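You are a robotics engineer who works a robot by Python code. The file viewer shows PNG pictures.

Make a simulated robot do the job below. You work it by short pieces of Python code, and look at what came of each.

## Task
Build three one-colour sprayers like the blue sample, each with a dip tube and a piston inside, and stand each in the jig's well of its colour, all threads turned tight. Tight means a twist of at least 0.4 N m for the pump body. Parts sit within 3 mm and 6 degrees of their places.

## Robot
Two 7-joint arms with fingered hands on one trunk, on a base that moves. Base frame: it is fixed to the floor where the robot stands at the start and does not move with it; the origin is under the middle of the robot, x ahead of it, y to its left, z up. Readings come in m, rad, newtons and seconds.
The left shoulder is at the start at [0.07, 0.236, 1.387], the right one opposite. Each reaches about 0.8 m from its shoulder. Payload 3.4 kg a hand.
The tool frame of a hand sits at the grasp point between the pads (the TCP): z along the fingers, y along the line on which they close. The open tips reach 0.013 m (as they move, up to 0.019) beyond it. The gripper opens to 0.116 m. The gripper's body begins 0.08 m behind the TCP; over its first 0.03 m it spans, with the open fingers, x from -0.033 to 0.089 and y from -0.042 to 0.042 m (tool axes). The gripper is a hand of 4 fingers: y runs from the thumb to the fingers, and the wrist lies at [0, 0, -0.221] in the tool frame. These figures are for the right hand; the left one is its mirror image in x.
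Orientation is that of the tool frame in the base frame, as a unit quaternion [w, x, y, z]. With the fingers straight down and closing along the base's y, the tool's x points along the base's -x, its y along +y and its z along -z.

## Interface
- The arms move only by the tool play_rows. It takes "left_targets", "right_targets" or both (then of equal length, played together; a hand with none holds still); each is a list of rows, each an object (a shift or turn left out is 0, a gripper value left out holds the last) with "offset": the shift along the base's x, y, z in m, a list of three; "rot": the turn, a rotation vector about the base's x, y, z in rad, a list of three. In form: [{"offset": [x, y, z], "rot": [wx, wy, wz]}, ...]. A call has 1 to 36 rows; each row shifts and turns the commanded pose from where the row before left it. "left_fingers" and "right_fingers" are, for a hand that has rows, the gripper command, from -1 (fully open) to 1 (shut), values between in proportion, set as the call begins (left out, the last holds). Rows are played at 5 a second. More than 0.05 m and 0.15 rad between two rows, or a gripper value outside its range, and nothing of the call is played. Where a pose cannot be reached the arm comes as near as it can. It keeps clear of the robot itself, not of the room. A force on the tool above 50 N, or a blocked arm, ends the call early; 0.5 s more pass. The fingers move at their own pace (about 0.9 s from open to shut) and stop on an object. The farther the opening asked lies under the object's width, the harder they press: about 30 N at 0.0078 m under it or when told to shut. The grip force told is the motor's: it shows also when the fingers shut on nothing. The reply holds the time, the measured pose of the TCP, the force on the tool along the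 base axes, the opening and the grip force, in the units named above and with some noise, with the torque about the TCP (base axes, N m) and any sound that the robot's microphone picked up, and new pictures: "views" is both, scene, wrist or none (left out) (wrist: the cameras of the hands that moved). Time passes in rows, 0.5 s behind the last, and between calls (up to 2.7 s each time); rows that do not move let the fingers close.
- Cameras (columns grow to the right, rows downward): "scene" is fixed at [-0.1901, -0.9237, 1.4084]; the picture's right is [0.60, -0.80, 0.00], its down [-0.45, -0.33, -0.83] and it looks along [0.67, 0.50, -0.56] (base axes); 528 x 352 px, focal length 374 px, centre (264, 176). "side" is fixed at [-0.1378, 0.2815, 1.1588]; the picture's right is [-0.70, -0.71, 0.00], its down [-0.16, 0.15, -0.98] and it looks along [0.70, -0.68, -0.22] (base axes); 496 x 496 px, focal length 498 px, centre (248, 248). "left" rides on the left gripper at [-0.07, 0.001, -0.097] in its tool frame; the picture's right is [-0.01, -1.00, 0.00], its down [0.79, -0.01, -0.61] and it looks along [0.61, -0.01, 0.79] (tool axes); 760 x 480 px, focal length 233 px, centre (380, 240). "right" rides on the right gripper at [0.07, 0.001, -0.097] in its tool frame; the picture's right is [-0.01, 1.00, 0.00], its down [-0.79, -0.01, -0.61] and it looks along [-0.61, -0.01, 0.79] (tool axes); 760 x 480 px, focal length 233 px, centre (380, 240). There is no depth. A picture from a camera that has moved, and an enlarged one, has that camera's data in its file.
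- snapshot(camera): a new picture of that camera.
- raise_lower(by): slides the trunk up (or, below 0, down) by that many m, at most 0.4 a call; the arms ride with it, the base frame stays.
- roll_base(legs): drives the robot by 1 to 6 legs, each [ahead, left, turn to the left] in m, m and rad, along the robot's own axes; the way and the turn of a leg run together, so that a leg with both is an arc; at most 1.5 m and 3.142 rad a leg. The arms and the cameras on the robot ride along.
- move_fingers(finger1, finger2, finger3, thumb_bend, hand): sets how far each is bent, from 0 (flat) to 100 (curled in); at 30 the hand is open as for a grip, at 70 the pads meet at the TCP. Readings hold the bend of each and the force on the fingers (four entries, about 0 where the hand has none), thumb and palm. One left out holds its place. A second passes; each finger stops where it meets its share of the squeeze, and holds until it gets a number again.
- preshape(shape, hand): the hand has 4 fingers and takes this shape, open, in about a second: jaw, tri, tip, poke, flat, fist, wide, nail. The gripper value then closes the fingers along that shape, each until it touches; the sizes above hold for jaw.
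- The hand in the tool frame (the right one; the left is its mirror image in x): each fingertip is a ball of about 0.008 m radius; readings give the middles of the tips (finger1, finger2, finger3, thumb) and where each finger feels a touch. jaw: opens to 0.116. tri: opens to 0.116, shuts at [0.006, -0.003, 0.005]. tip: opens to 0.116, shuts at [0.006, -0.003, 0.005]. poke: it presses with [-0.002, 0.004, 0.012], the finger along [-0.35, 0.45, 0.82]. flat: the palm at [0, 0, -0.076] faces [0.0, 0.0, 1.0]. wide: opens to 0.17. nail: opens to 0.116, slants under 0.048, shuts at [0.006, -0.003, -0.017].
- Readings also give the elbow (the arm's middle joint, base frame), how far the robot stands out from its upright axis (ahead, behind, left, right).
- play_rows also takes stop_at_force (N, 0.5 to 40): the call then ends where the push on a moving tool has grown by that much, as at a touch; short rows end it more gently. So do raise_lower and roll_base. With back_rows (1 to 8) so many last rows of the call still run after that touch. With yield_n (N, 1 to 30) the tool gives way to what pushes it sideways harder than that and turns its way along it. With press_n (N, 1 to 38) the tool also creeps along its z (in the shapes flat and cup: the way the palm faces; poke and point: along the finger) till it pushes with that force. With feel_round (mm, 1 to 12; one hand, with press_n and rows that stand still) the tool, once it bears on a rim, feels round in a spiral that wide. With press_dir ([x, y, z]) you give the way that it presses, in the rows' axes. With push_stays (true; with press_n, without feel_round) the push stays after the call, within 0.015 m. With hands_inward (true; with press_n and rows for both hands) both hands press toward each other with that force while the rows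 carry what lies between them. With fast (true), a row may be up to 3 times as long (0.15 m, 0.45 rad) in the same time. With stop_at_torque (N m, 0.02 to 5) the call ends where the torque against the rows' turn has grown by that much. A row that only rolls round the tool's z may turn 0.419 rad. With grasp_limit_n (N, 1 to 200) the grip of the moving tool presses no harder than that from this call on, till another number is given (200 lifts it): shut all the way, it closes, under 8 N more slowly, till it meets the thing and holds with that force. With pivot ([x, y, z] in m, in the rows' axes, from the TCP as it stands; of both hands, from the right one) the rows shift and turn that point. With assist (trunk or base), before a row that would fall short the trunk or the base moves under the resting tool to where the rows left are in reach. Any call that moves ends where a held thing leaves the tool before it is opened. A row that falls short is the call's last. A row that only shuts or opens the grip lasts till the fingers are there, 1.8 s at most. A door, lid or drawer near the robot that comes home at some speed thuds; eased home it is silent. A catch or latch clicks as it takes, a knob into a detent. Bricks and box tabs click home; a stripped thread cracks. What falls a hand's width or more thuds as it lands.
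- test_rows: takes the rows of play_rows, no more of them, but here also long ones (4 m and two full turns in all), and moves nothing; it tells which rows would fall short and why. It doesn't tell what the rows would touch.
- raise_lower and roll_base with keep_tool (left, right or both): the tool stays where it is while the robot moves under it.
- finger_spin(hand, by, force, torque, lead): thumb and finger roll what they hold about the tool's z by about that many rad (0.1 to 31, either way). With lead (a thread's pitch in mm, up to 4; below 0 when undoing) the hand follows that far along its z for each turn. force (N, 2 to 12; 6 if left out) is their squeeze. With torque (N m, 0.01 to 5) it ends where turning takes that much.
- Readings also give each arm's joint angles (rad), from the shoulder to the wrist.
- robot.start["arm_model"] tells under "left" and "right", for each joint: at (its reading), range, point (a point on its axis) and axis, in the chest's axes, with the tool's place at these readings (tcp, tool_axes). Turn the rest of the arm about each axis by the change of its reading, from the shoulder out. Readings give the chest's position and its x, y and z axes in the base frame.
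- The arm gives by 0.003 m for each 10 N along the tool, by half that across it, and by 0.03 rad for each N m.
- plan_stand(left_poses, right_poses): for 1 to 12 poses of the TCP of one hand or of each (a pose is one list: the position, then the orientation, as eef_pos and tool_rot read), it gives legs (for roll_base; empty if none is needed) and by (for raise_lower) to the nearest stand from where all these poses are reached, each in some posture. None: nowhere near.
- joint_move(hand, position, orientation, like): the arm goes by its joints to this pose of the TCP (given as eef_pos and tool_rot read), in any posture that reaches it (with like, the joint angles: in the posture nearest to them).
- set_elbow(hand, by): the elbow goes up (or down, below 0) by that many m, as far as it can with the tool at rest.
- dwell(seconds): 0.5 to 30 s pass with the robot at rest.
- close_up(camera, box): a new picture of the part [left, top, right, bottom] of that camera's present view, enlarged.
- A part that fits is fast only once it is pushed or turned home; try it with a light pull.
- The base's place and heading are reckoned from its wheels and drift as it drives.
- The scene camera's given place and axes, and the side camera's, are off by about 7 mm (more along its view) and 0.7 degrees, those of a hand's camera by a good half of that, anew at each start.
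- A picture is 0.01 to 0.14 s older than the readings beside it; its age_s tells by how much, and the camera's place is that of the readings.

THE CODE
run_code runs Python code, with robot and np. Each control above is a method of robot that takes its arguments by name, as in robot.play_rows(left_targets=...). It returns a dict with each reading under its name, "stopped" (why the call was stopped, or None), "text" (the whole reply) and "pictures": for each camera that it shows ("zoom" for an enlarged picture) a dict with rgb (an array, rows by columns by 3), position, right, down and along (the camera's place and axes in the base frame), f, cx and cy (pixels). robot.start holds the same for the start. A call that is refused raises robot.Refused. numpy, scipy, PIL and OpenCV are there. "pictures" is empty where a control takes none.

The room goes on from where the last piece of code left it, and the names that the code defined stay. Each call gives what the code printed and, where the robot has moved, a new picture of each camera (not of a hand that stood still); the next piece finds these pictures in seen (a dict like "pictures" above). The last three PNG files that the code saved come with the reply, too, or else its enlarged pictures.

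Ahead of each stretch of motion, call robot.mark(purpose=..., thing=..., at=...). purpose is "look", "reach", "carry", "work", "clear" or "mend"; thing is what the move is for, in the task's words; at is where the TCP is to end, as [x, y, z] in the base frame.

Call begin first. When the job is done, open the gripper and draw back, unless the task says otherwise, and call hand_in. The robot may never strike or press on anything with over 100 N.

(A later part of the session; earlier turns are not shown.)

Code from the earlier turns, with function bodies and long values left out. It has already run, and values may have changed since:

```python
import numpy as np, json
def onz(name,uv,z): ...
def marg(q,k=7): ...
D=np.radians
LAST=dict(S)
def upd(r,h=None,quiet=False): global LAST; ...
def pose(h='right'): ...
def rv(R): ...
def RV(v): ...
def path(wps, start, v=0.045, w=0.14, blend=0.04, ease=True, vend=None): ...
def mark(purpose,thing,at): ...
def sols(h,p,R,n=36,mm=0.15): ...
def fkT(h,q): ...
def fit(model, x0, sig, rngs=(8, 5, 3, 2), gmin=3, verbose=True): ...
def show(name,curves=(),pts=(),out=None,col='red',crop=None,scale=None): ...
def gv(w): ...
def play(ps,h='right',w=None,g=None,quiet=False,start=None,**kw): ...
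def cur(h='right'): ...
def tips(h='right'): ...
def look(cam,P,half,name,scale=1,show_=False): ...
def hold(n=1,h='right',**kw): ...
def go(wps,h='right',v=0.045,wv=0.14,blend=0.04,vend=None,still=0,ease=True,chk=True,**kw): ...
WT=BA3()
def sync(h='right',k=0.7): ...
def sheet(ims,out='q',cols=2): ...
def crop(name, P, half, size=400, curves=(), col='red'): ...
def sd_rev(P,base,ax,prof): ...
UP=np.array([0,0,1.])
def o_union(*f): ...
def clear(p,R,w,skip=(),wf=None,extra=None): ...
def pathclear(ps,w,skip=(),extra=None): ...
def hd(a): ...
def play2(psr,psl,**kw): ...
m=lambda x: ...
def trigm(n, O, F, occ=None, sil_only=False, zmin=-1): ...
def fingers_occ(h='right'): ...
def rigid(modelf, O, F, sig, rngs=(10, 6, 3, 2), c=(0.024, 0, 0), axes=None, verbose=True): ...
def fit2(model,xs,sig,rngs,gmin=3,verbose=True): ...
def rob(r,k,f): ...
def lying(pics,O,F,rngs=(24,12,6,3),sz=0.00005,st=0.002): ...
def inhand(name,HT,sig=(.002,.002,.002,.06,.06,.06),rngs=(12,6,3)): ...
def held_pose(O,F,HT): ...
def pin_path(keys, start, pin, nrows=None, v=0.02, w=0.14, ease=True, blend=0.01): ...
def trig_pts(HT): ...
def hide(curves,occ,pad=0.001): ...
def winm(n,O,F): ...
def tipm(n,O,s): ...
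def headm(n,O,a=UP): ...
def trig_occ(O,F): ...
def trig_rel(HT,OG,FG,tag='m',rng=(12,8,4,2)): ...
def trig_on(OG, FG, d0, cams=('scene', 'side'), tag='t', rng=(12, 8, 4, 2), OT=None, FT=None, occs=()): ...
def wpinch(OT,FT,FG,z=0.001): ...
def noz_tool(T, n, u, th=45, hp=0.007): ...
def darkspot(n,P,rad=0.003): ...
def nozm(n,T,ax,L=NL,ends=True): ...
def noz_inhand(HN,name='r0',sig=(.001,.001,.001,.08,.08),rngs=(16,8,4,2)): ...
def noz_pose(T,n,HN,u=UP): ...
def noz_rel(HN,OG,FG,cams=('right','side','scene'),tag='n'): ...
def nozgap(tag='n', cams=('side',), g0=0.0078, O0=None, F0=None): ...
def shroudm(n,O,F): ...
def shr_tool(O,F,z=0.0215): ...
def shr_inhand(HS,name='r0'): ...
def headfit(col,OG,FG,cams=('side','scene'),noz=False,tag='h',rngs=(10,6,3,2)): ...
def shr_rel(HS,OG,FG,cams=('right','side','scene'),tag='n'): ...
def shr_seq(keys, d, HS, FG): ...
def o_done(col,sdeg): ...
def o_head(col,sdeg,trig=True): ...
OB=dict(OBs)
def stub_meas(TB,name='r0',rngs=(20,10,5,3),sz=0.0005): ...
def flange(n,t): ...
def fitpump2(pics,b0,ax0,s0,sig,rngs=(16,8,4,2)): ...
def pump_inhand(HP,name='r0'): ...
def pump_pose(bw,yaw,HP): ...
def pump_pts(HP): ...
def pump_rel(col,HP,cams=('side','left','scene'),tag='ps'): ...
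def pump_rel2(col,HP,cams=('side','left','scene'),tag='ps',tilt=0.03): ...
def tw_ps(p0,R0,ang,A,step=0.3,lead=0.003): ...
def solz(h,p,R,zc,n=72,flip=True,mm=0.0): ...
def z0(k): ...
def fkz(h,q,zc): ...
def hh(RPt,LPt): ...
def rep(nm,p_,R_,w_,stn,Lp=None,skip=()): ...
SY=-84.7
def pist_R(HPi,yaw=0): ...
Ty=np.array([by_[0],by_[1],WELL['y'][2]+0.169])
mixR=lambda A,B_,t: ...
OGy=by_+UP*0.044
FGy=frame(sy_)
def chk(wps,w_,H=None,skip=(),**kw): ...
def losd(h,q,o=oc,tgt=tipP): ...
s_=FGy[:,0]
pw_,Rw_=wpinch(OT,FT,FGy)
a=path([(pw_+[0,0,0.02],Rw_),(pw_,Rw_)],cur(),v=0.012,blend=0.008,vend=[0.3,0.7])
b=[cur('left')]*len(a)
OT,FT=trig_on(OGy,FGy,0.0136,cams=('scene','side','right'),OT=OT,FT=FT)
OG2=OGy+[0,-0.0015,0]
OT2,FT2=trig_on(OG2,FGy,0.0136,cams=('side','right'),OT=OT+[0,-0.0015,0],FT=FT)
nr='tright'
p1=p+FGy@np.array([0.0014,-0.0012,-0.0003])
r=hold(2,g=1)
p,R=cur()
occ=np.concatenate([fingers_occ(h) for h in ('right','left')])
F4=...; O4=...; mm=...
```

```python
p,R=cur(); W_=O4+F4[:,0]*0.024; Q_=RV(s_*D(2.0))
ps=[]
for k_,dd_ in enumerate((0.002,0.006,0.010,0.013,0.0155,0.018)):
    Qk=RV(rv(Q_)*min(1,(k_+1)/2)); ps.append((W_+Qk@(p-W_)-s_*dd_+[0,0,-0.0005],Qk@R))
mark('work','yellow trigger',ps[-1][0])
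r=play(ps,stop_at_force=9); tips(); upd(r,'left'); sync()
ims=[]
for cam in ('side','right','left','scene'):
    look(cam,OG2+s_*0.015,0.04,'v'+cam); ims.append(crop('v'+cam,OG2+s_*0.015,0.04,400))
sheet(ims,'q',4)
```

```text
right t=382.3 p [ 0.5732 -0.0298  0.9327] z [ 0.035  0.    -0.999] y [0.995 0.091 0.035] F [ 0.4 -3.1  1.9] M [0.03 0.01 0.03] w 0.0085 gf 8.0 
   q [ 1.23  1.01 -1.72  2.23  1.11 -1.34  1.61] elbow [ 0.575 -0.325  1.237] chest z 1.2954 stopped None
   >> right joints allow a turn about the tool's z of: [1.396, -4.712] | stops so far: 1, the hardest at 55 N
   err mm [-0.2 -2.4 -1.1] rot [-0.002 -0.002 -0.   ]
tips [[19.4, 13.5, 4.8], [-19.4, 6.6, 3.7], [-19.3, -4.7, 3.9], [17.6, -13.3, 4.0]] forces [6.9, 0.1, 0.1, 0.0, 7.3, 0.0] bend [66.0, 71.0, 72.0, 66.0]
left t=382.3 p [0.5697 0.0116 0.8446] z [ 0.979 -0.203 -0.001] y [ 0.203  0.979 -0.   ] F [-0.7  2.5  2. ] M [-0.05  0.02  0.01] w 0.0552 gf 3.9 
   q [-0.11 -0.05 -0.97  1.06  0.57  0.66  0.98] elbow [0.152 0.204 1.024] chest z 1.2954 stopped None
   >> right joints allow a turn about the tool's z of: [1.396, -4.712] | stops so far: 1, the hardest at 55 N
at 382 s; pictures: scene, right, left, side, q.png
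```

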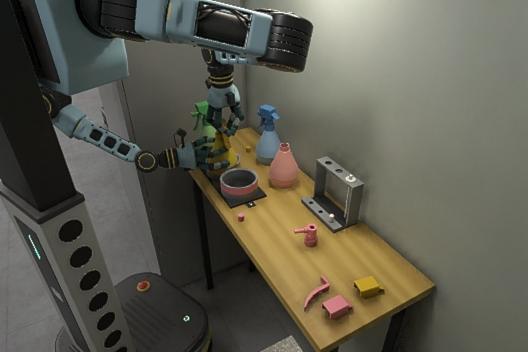

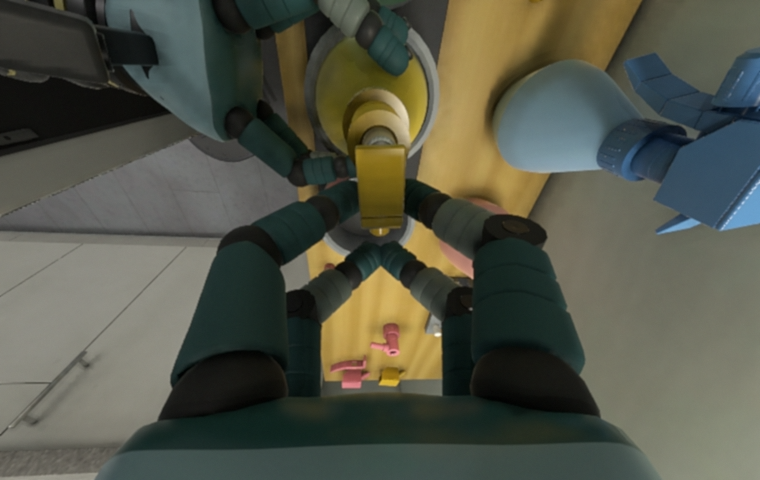

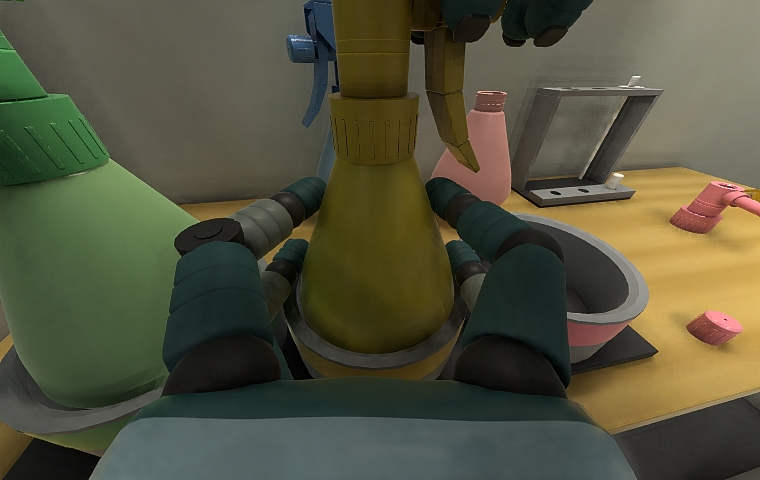

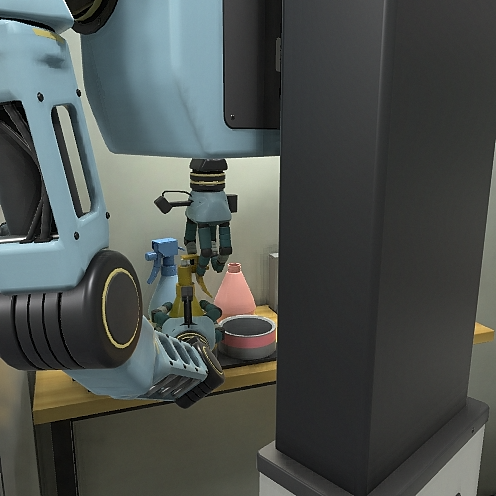

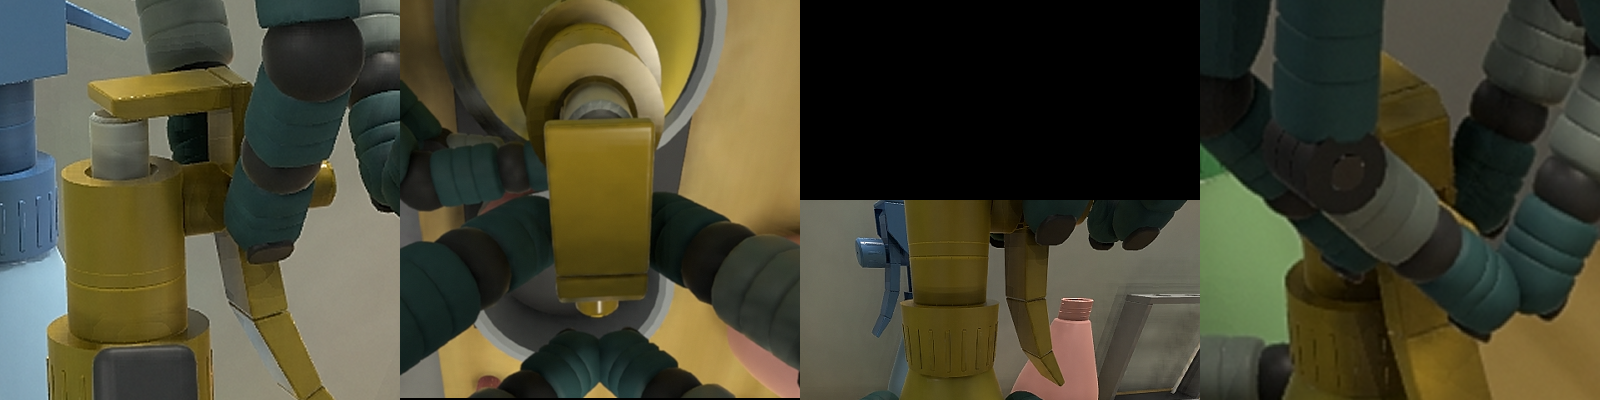

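```python
p,R=cur()
r=play([(p-s_*dd_,R) for dd_ in (0.0015,0.003,0.0045)],stop_at_force=7); tips(); upd(r,'left'); sync()
ims=[]
for cam in ('side','right','left'):
    look(cam,OG2+s_*0.015,0.04,'v'+cam); ims.append(crop('v'+cam,OG2+s_*0.015,0.04,500))
sheet(ims,'q',4)
```

```text
right t=383.3 p [ 0.5727 -0.0251  0.9328] z [ 0.035  0.005 -0.999] y [0.995 0.091 0.036] F [ 0.1 -5.7  5.4] M [ 0.07  0.01 -0.05] w 0.0087 gf 8.2 
   q [ 1.23  1.   -1.72  2.22  1.12 -1.35  1.62] elbow [ 0.578 -0.32   1.236] chest z 1.2963 stopped None
   >> right joints allow a turn about the tool's z of: [1.396, -4.712] | heard: snap | stops so far: 1, the hardest at 55 N
   err mm [-0.2 -0.5 -0.2] rot [ 0.003 -0.002  0.   ]
tips [[19.4, 13.5, 4.8], [-19.4, 6.6, 3.7], [-19.3, -4.7, 3.9], [17.6, -13.3, 4.0]] forces [7.8, 0.0, 0.0, 0.0, 7.8, 0.0] bend [66.0, 71.0, 72.0, 66.0]
left t=383.3 p [0.5697 0.0121 0.8451] z [ 0.979 -0.204 -0.001] y [ 0.204  0.979 -0.008] F [-0.9  3.8  4.4] M [-0.23 -0.02 -0.01] w 0.054 gf 3.6 
   q [-0.11 -0.05 -0.97  1.06  0.57  0.66  0.98] elbow [0.152 0.204 1.024] chest z 1.2963 stopped None
   >> right joints allow a turn about the tool's z of: [1.396, -4.712] | heard: snap | stops so far: 1, the hardest at 55 N
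at 383 s; pictures: scene, right, left, side, q.png
```

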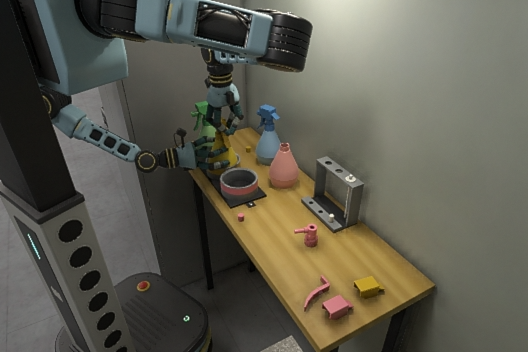

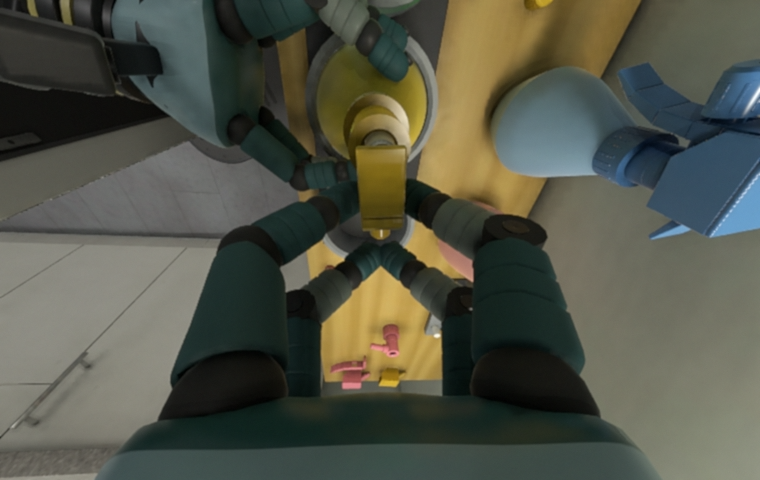

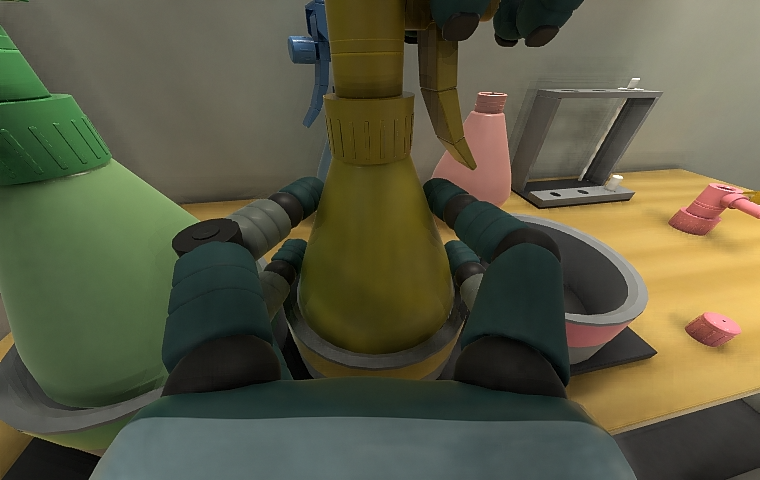

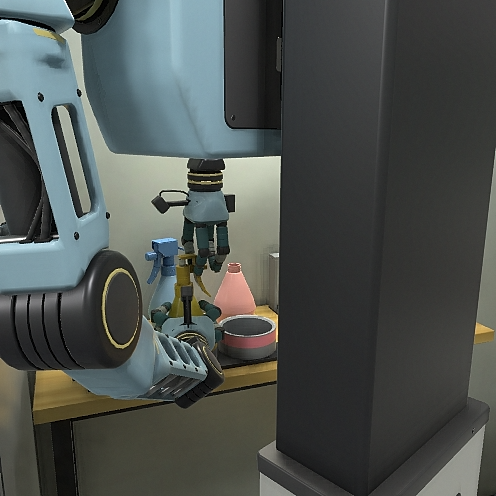

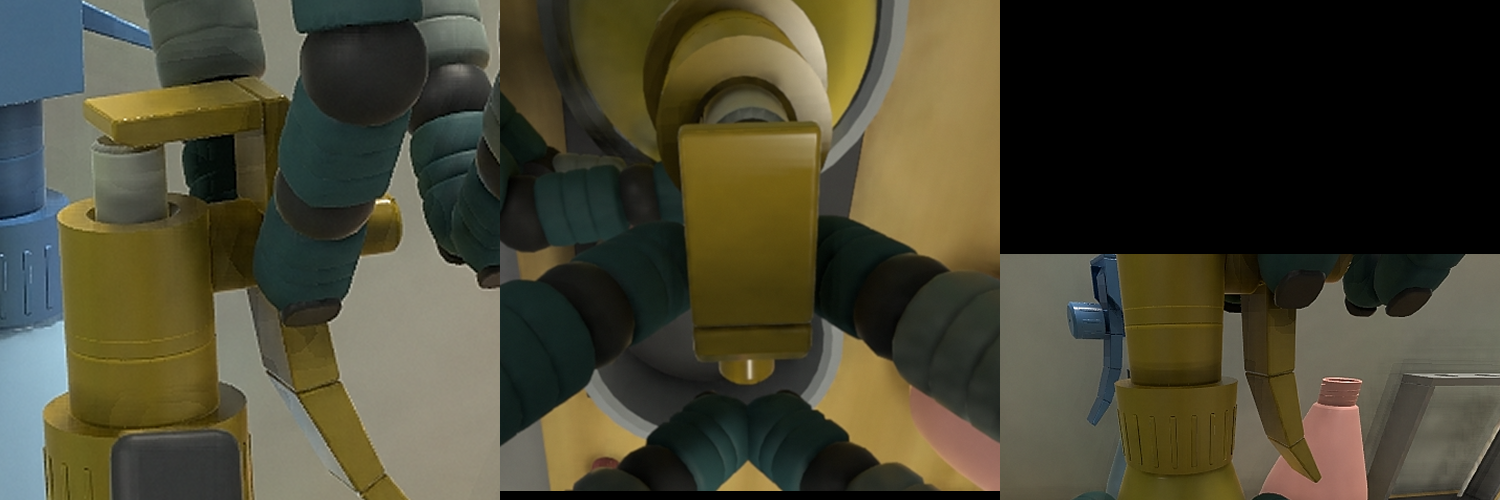

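```python
p,R=cur()
r=play([(p+s_*dd_+[0,0,0.0005],R) for dd_ in (0.004,0.0075,0.0075,0.0075)],stop_at_force=12); tips(); upd(r,'left'); sync()
ims=[]
for cam in ('side','right','left'):
    look(cam,OG2+s_*0.015,0.04,'v'+cam); ims.append(crop('v'+cam,OG2+s_*0.015,0.04,500))
sheet(ims,'q',4)
```

```text
right t=384.3 p [ 0.5731 -0.0312  0.9326] z [ 0.035  0.005 -0.999] y [0.995 0.091 0.036] F [ 0.1 -0.3  2.3] M [ 0.03 -0.01  0.03] w 0.0087 gf 7.8 
   q [ 1.23  1.02 -1.72  2.23  1.11 -1.34  1.61] elbow [ 0.57  -0.327  1.236] chest z 1.2968 stopped None
   >> right joints allow a turn about the tool's z of: [1.396, -4.712] | stops so far: 1, the hardest at 55 N
   err mm [-0.3  1.2 -0.8] rot [ 0.002 -0.001  0.   ]
tips [[19.1, 14.8, 4.0], [-19.4, 6.6, 3.7], [-19.3, -4.7, 3.9], [18.9, -12.7, 3.9]] forces [7.5, 0.0, 0.0, 0.0, 7.5, 0.1] bend [66.0, 71.0, 72.0, 66.0]
left t=384.3 p [0.57   0.0114 0.8445] z [ 0.979 -0.204 -0.002] y [0.204 0.979 0.001] F [ 0.3 -0.4  2.1] M [ 0.03 -0.01 -0.01] w 0.0553 gf 4.1 
   q [-0.11 -0.05 -0.97  1.06  0.57  0.66  0.98] elbow [0.155 0.206 1.025] chest z 1.2968 stopped None
   >> right joints allow a turn about the tool's z of: [1.396, -4.712] | stops so far: 1, the hardest at 55 N
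at 384 s; pictures: scene, right, left, side, q.png
```

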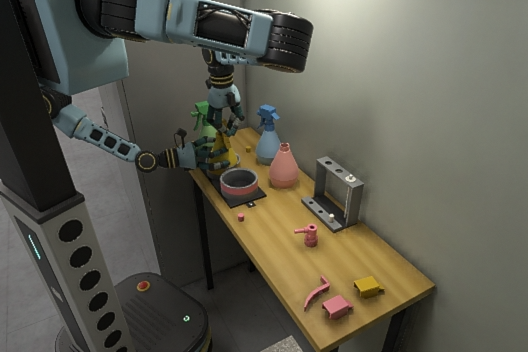

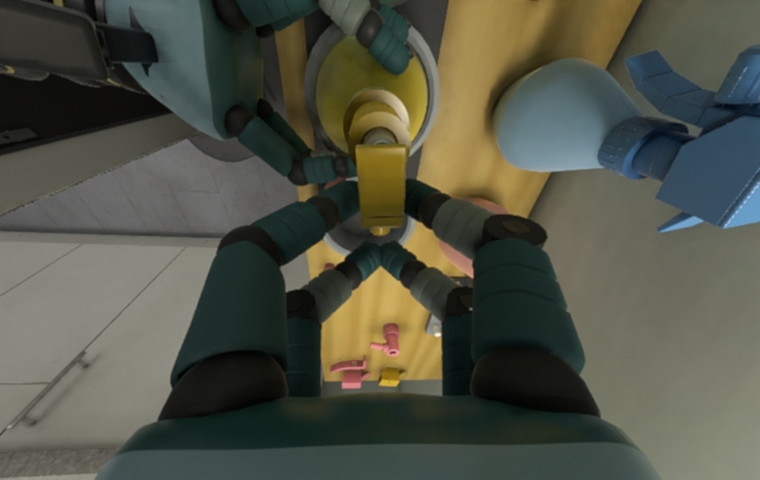

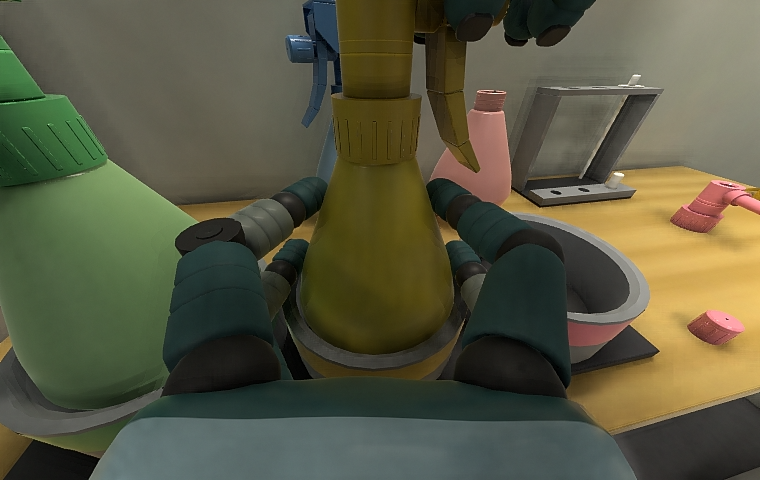

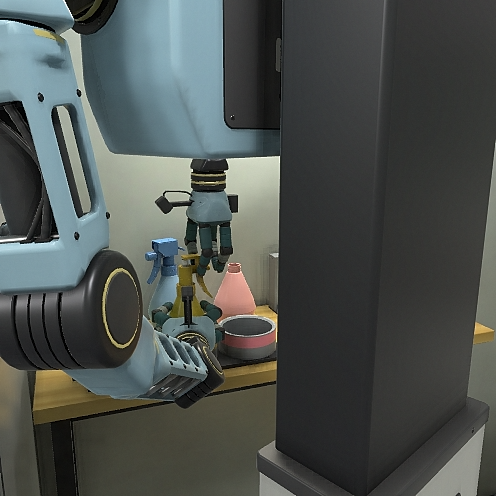

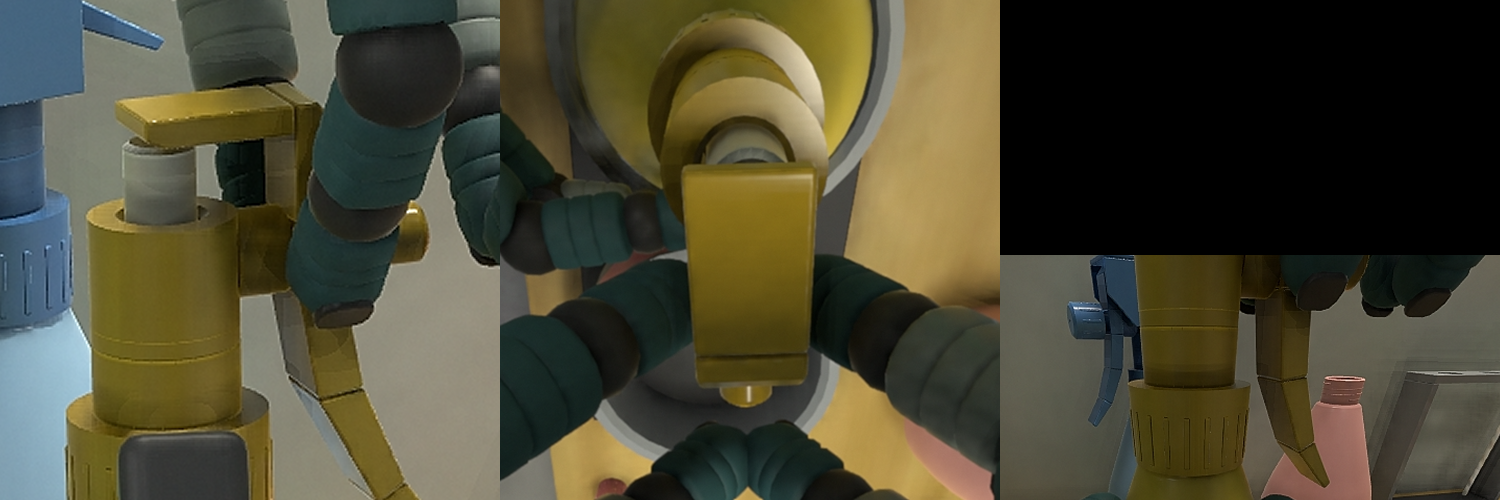

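```python
p,R=cur()
r=play([(p+s_*dd_,R) for dd_ in (0.004,0.004,0.004)]); tips(); upd(r,'left'); sync()
ims=[]
for cam in ('side','right'):
    look(cam,OG2+s_*0.015,0.04,'v'+cam); ims.append(crop('v'+cam,OG2+s_*0.015,0.04,500))
sheet(ims,'q',4)
```

```text
right t=385.1 p [ 0.5733 -0.0344  0.9327] z [ 0.035  0.005 -0.999] y [0.995 0.091 0.036] F [-0.8  2.9  0.6] M [-0.01 -0.04  0.01] w 0.0087 gf 8.7 
   q [ 1.23  1.04 -1.72  2.24  1.11 -1.34  1.6 ] elbow [ 0.569 -0.329  1.236] chest z 1.2969 stopped None
   >> right joints allow a turn about the tool's z of: [1.396, -4.712] | stops so far: 1, the hardest at 55 N
   err mm [-0.3  1.1 -0.1] rot [ 0.001 -0.001  0.   ]
tips [[19.1, 14.8, 4.0], [-19.4, 6.6, 3.7], [-19.3, -4.7, 3.9], [18.9, -12.7, 3.9]] forces [7.1, 0.0, 0.0, 0.0, 7.0, 0.0] bend [66.0, 71.0, 72.0, 66.0]
left t=385.1 p [0.571  0.0111 0.8459] z [ 0.979 -0.204 -0.001] y [0.204 0.979 0.004] F [ 1.  -2.1  2.4] M [ 0.18 -0.05  0.  ] w 0.0558 gf 3.9 
   q [-0.11 -0.05 -0.97  1.06  0.57  0.66  0.97] elbow [0.155 0.206 1.025] chest z 1.2969 stopped None
   >> right joints allow a turn about the tool's z of: [1.396, -4.712] | stops so far: 1, the hardest at 55 N
at 385 s; pictures: scene, right, left, side, q.png
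```

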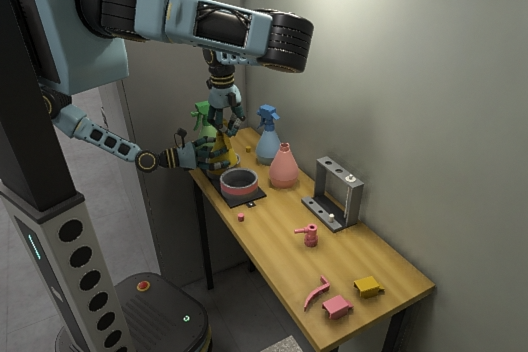

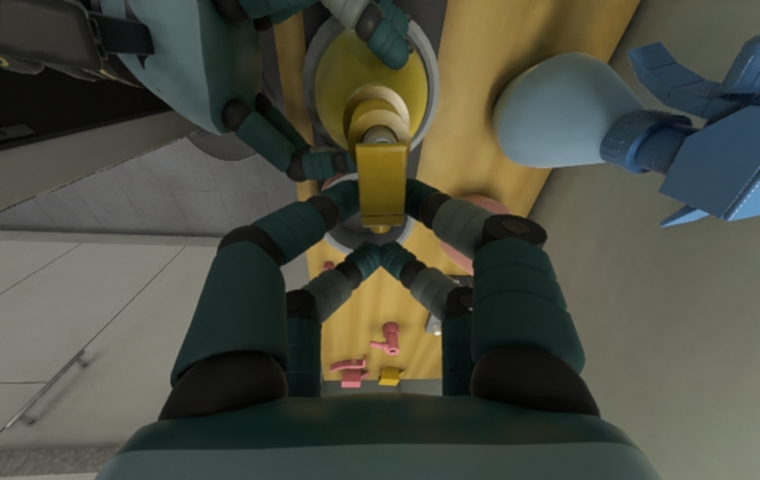

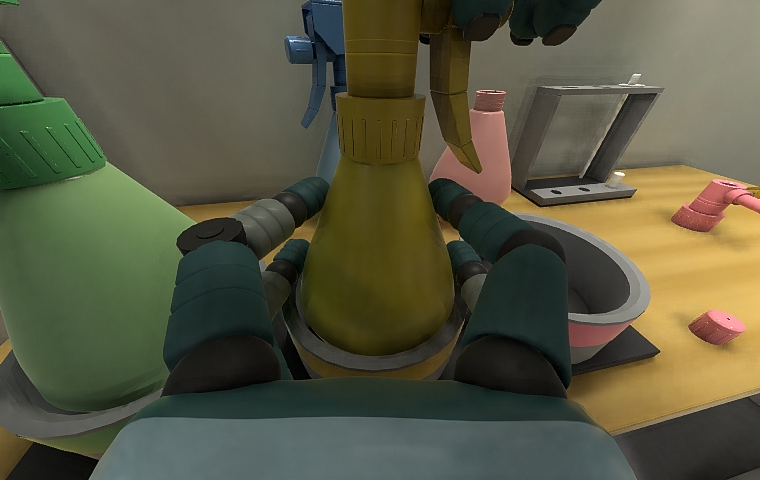

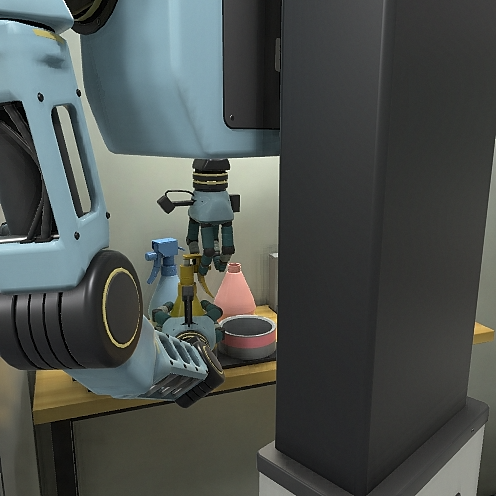

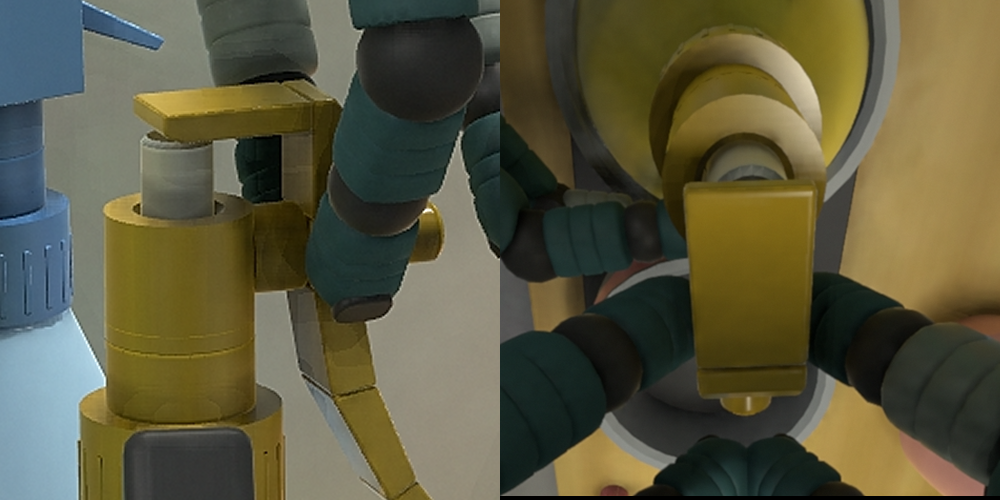

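```python
OB['ybot']=o_union(o_head('y',SY,True),lambda P:sd_rev(P,Ty,UP,[(0,.00575),(.0125,.00575)]))
def armcl(h,q,skip=('table','cab')):
    _,_,pts=fkT(h,q); t=np.linspace(0,1,12)[:,None]
    P=np.r_[pts[1]+(pts[3]-pts[1])*t,pts[3]+(pts[5]-pts[3])*t]; rad=np.r_[np.linspace(.06,.06,12),np.linspace(.06,.045,12)]
    o={k:round(1000*float((f(P)-rad).min())) for k,f in OB.items()}; return {k:v for k,v in o.items() if v<60}
Ny=np.array(WT['ynoz']); print(Ny)
for uh_ in (95,105,115,125,135):
    for th in (15,20,25):
        p_,R_=noz_tool(Ny,-UP,hd(D(uh_)),th); S_=[(q,e) for q,e in sols('right',p_,R_,36,0.05) if q[1]<1.5]
        b_=max(S_,key=lambda x:min(marg(x[0]),0.3)+x[1][2]*0.1) if S_ else None
        print(uh_,th,{k:round(1000*v) for k,v in clear(p_,R_,0.024,skip=('ynoz',)).items() if v<0.03},None if b_ is None else (np.round(b_[0],2),np.round(b_[1],3),armcl('right',b_[0])))
```

```text
[0.7    0.0964 0.7792]
95 15 {'table': 4, 'sample': 4, 'gbot': 28, 'wells': 18} (array([ 1.2 , -0.03, -2.26,  0.6 ,  1.76, -1.11,  1.06]), array([ 0.555, -0.062,  1.18 ]), {'wall': 57, 'gbot': 58})
95 20 {'table': 4, 'sample': 5, 'gbot': 27, 'wells': 17} None
95 25 {'table': 4, 'sample': 5, 'gbot': 25, 'wells': 16} None
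105 15 {'table': 4, 'sample': 8, 'wells': 20} (array([ 1.22, -0.  , -2.26,  0.68,  1.7 , -1.08,  0.96]), array([ 0.561, -0.067,  1.185]), {'gbot': 54})
105 20 {'table': 4, 'sample': 9, 'gbot': 28, 'wells': 18} (array([ 1.12, -0.08, -2.11,  0.5 ,  1.52, -1.21,  0.92]), array([ 0.539, -0.05 ,  1.165]), {'gbot': 45})
105 25 {'table': 4, 'sample': 9, 'gbot': 26, 'wells': 16} None
115 15 {'table': 4, 'sample': 9, 'wells': 25} (array([ 1.24,  0.02, -2.26,  0.75,  1.64, -1.04,  0.86]), array([ 0.566, -0.072,  1.189]), {'gbot': 48})
115 20 {'table': 4, 'sample': 9, 'wells': 22} (array([ 1.15, -0.02, -2.12,  0.65,  1.45, -1.17,  0.86]), array([ 0.551, -0.062,  1.172]), {'gbot': 40})
115 25 {'table': 4, 'sample': 10, 'gbot': 29, 'wells': 20} (array([ 0.98, -0.1 , -1.64,  0.47,  0.93, -1.34,  0.78]), array([ 0.522, -0.049,  1.144]), {'gbot': 28})
125 15 {'table': 4, 'sample': 5} (array([ 1.19,  0.09, -2.11,  0.82,  1.42, -1.07,  0.75]), array([ 0.57 , -0.088,  1.181]), {'gbot': 43})
125 20 {'table': 4, 'sample': 5, 'gbot': 28, 'wells': 28} (array([ 1.17,  0.02, -2.12,  0.76,  1.37, -1.13,  0.79]), array([ 0.56 , -0.073,  1.177]), {'gbot': 33})
125 25 {'table': 4, 'sample': 6, 'gbot': 20, 'wells': 24} (array([ 1.14, -0.05, -2.14,  0.67,  1.33, -1.19,  0.8 ]), array([ 0.546, -0.057,  1.17 ]), {'gbot': 25})
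135 15 {'table': 4, 'sample': 1} (array([ 1.2 ,  0.12, -2.11,  0.89,  1.36, -1.04,  0.64]), array([ 0.574, -0.094,  1.184]), {'gbot': 39})
135 20 {'table': 4, 'sample': 2, 'gbot': 21} (array([ 1.19,  0.07, -2.13,  0.86,  1.3 , -1.09,  0.7 ]), array([ 0.567, -0.083,  1.181]), {'gbot': 26})
135 25 {'table': 4, 'sample': 3, 'gbot': 10, 'wells': 29} (array([ 1.17,  0.01, -2.14,  0.82,  1.24, -1.15,  0.75]), array([ 0.558, -0.07 ,  1.176]), {'gbot': 15})
at 385 s; pictures: none, as the robot has not moved
```

```python
pn_,Rn_=noz_tool(Ny,-UP,hd(D(110)),17); p,R=cur(); zt=Rn_[:,2]
wps=[(p+[0,0,0.05],R),(np.array([0.635,0.045,0.995]),mixR(R,Rn_,0.5)),(pn_-zt*0.16+[-0.005,0,0],Rn_),(pn_-zt*0.035,Rn_)]
ps=chk(wps,0.026,v=0.04,blend=[0.025,0.05,0.05,0])
print([(round(1000*min(clear(a,b,0.026,skip=('table',)).values())),min(clear(a,b,0.026,skip=('table',)).items(),key=lambda x:x[1])[0]) for a,b in ps])
```

```text
12 hand {'sample': 21, 'ybot': 3, 'gbot': 16, 'ynoz': 23} held None left 52
[0.26, 0.24, 0.38, 0.56, 0.6, 0.6, 0.59, 0.53, 0.46, 0.4, 0.36, 0.34]
every row is in reach
[(3, 'ybot'), (12, 'ybot'), (18, 'ybot'), (31, 'ybot'), (45, 'sample'), (28, 'gbot'), (18, 'gbot'), (16, 'gbot'), (31, 'gbot'), (31, 'sample'), (24, 'sample'), (21, 'sample')]
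at 385 s; pictures: scene, side
```

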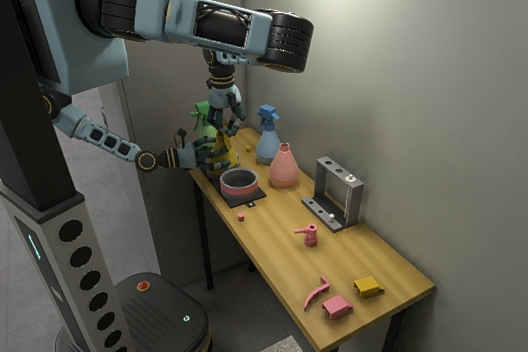

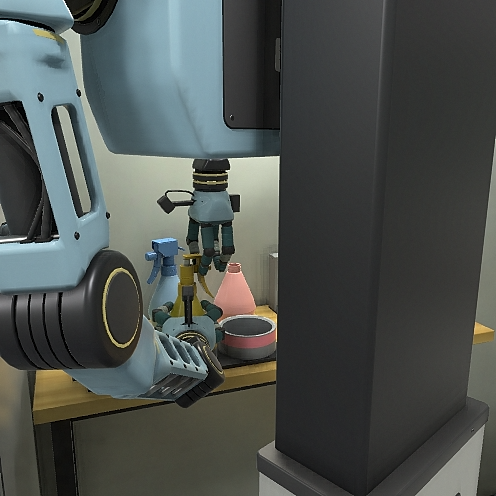

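```python
wps=[(p+[0,0,0.05],R),(np.array([0.645,0.04,1.0]),mixR(R,Rn_,0.5)),(pn_-zt*0.16+[0.002,0,0],Rn_),(pn_-zt*0.035,Rn_)]
ps=chk(wps,0.026,v=0.035,blend=[0.025,0.05,0.05,0])
mark('clear','yellow trigger',p+[0,0,0.05])
hold(1,w=0.026,quiet=True)
mark('reach','yellow nozzle',pn_)
r=go(wps,v=0.035,blend=[0.025,0.05,0.05,0]); sync()
look('right',Ny-[0,0,0.007],0.022,'r0')
x=fit(lambda x:hide(nozm('r0',Ny+x,-UP),fingers_occ(),0),np.zeros(3),[.003,.003,.0003],rngs=(24,12,6,3)) if False else None
m0=hide(nozm('r0',Ny,-UP),fingers_occ(),0); x=fit(lambda x:[(n,C+x) for n,C in m0],np.zeros(3),[.003,.003,.0003],rngs=(30,16,8,3)); Ny2=Ny+x; print(Ny2); show('r0',[C+x for _,C in m0])
```

```text
14 hand {'sample': 21, 'ybot': 3, 'gbot': 19, 'ynoz': 23} held None left 52
[0.26, 0.23, 0.32, 0.46, 0.57, 0.6, 0.6, 0.58, 0.56, 0.49, 0.44, 0.39, 0.36, 0.34]
every row is in reach
right t=389.5 p [0.7027 0.0928 0.8152] z [ 0.099 -0.278 -0.955] y [ 0.94   0.342 -0.003] F [-0.2  0.8  0. ] M [ 0.01 -0.02 -0.02] w 0.0259 gf 0.0 
   q [ 1.13  0.11 -1.8   0.84  1.21 -1.33  0.97] elbow [ 0.567 -0.092  1.175] chest z 1.2958 stopped None
   >> right joints allow a turn about the tool's z of: [2.094, -4.014] | stops so far: 1, the hardest at 55 N
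   err mm [ 0.5  2.6 -0.8] rot [-0.004  0.001  0.   ]
fit [0.0003 0.0052 0.0039] inliers 0.61
[0.7002 0.1016 0.7831]
at 389 s; pictures: scene, right, left, side, r0.png
```

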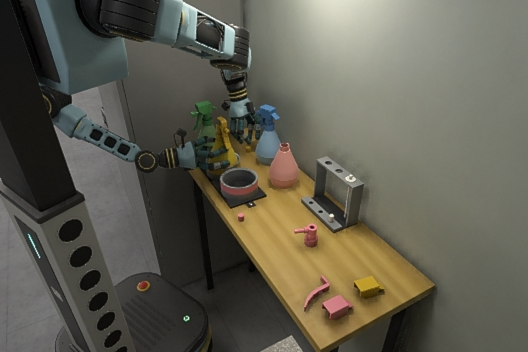

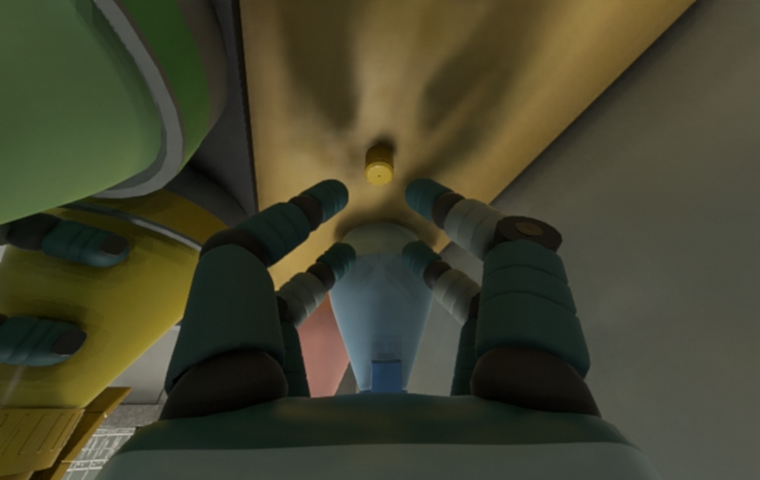

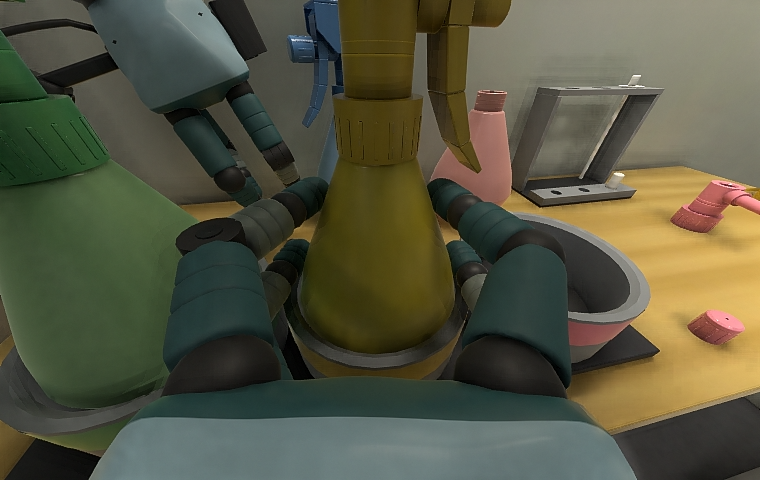

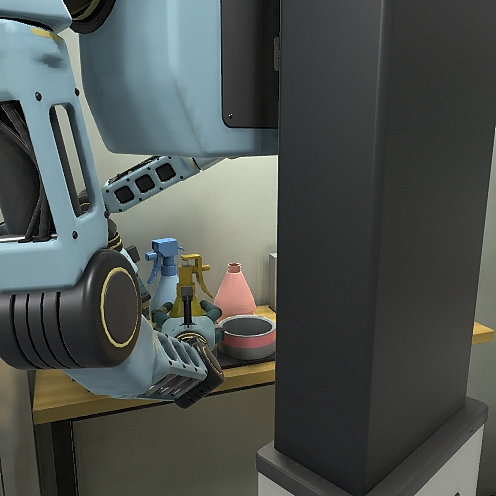

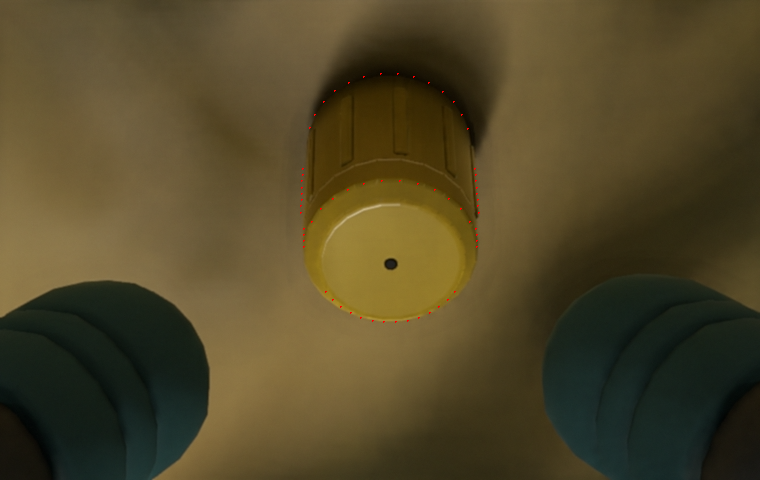

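```python
uv=darkspot('r0',Ny2); print(uv)
for z_ in (0.7786,0.780,0.782): print(onz('r0',uv,z_))
print(pose()[0],cur()[0])
```

```text
[390.9933 263.9194]
[0.7015 0.0984 0.7786]
[0.7011 0.0994 0.78  ]
[0.7005 0.1009 0.782 ]
[0.7027 0.0928 0.8152] [0.7025 0.0921 0.8154]
at 389 s; pictures: none, as the robot has not moved
```

```python
Ny2=onz('r0',uv,0.7792); pn_,Rn_=noz_tool(Ny2,-UP,hd(D(110)),17)
r=go([(pn_-zt*0.012,Rn_),(pn_+[0,0,0.0005],Rn_)],v=0.012,blend=0.005,vend=[0.3,0.6],w=0.024,stop_at_force=4); sync(); tips()
look('right',Ny2-[0,0,0.007],0.022,'r1'); uv1=darkspot('r1',Ny2); N3=onz('r1',uv1,0.7792); print(N3)
m0=hide(nozm('r1',N3,-UP),fingers_occ(),0); x=fit(lambda x:[(n,C+x) for n,C in m0],np.zeros(3),[.002,.002,.002],rngs=(16,8,3)); show('r1',[C+x for _,C in m0])
p,R=cur(); print('pinch-level centre in tool',np.round(1000*R.T@(N3-[0,0,0.007]-p),1),np.round(1000*R.T@(N3+x-[0,0,0.007]-p),1))
```

```text
right t=391.5 p [0.7094 0.0827 0.7839] z [ 0.097 -0.276 -0.956] y [ 0.94   0.341 -0.003] F [-0.5 -1.   0.9] M [0.01 0.02 0.01] w 0.0244 gf 0.1 
   q [ 1.06  0.04 -1.79  0.66  1.2  -1.25  0.88] elbow [ 0.551 -0.078  1.156] chest z 1.2958 stopped None
   >> right joints allow a turn about the tool's z of: [2.094, -3.84] | stops so far: 1, the hardest at 55 N
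   err mm [ 2.3 -0.4  0.9] rot [-0.001  0.002 -0.001]
tips [[19.0, 19.7, 4.3], [-19.3, 19.8, 4.3], [-19.4, -19.4, 4.4], [19.1, -19.5, 4.2]] forces [0.0, 0.0, 0.0, 0.0, 0.0, 0.0] bend [62.0, 62.0, 62.0, 62.0]
[0.7014 0.0984 0.7792]
fit [-0.0006  0.0017  0.0018] inliers 0.58
pinch-level centre in tool [19.7 -1.5  5.9] [20.9 -1.5  3.7]
at 392 s; pictures: scene, right, left, side, r1.png
```

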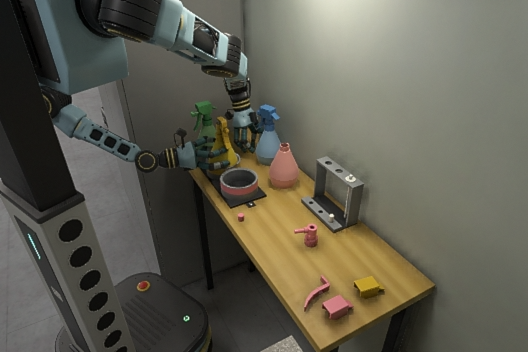

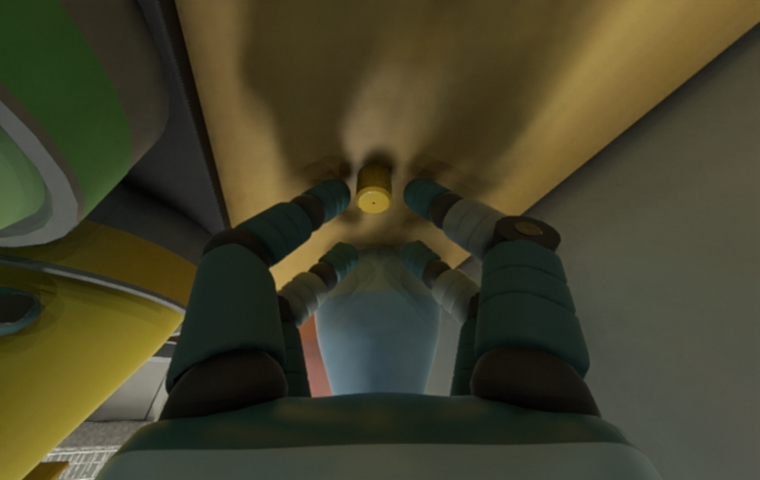

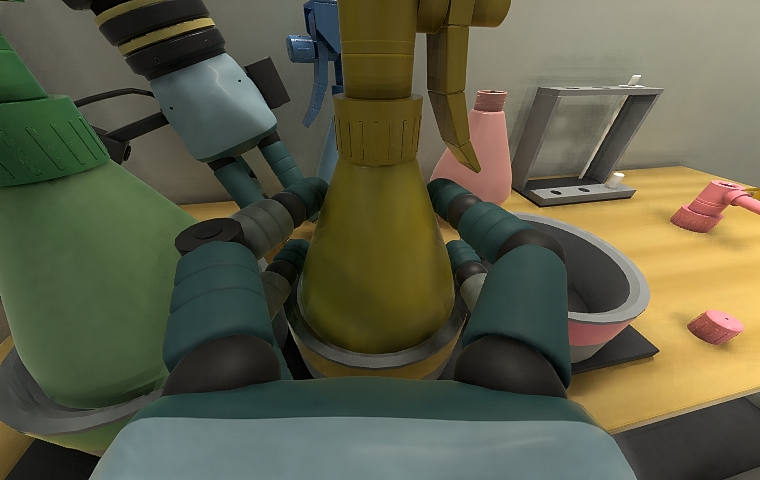

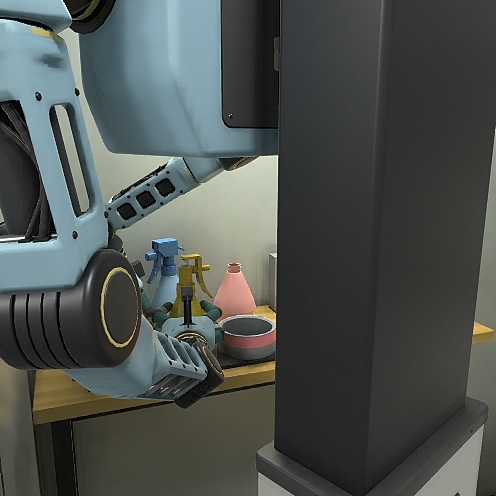

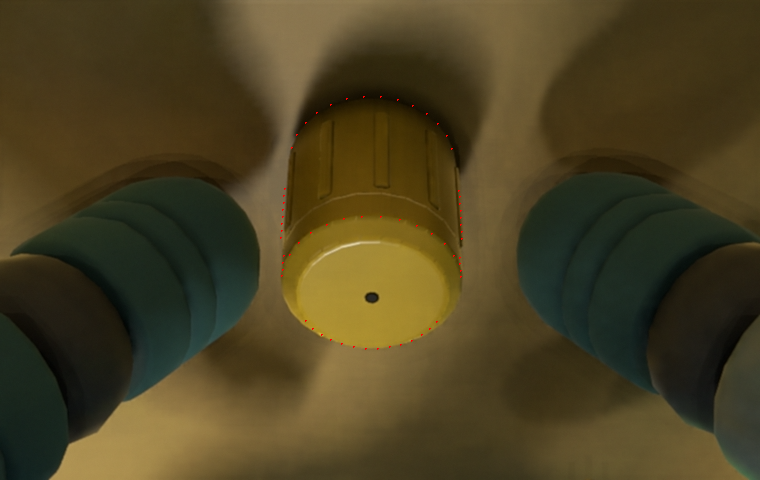

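```python
p,R=cur(); p1=p+R@np.array([0.0008,-0.0011,0.0])
r=play([(p1,R)]*2,w=0.019,grasp_limit_n=5,quiet=True); r=hold(2,g=1); sync(); tips()
p,R=cur(); HNy=(R.T@(N3+[0,0,0.0008]-p),R.T@(-UP)); HNy=noz_inhand(HNy)
```

```text
right t=393.5 p [0.7076 0.0808 0.783 ] z [ 0.097 -0.276 -0.956] y [ 0.94   0.341 -0.003] F [ 0.3 -0.5  0.3] M [-0.01 -0.01 -0.01] w 0.0167 gf 4.9 
   q [ 1.06  0.05 -1.8   0.68  1.19 -1.25  0.9 ] elbow [ 0.552 -0.08   1.161] chest z 1.2958 stopped None
   >> right joints allow a turn about the tool's z of: [2.094, -3.84] | stops so far: 1, the hardest at 55 N
   err mm [ 0.2 -2.4 -0.4] rot [-0.001  0.002 -0.001]
tips [[18.7, 15.1, 3.4], [-19.3, 9.3, 1.5], [-19.0, -7.4, 1.5], [18.5, -15.3, 4.1]] forces [3.4, 0.0, 0.1, 0.1, 3.5, 0.1] bend [66.0, 70.0, 71.0, 64.0]
fit [-0.0008  0.0003 -0.0001 -0.0068  0.0142] inliers 0.45
pinch-level centre [20.7 -0.6  4.4] axis [ 0.279 -0.005  0.96 ]
at 394 s; pictures: scene, right, side, r0.png
```

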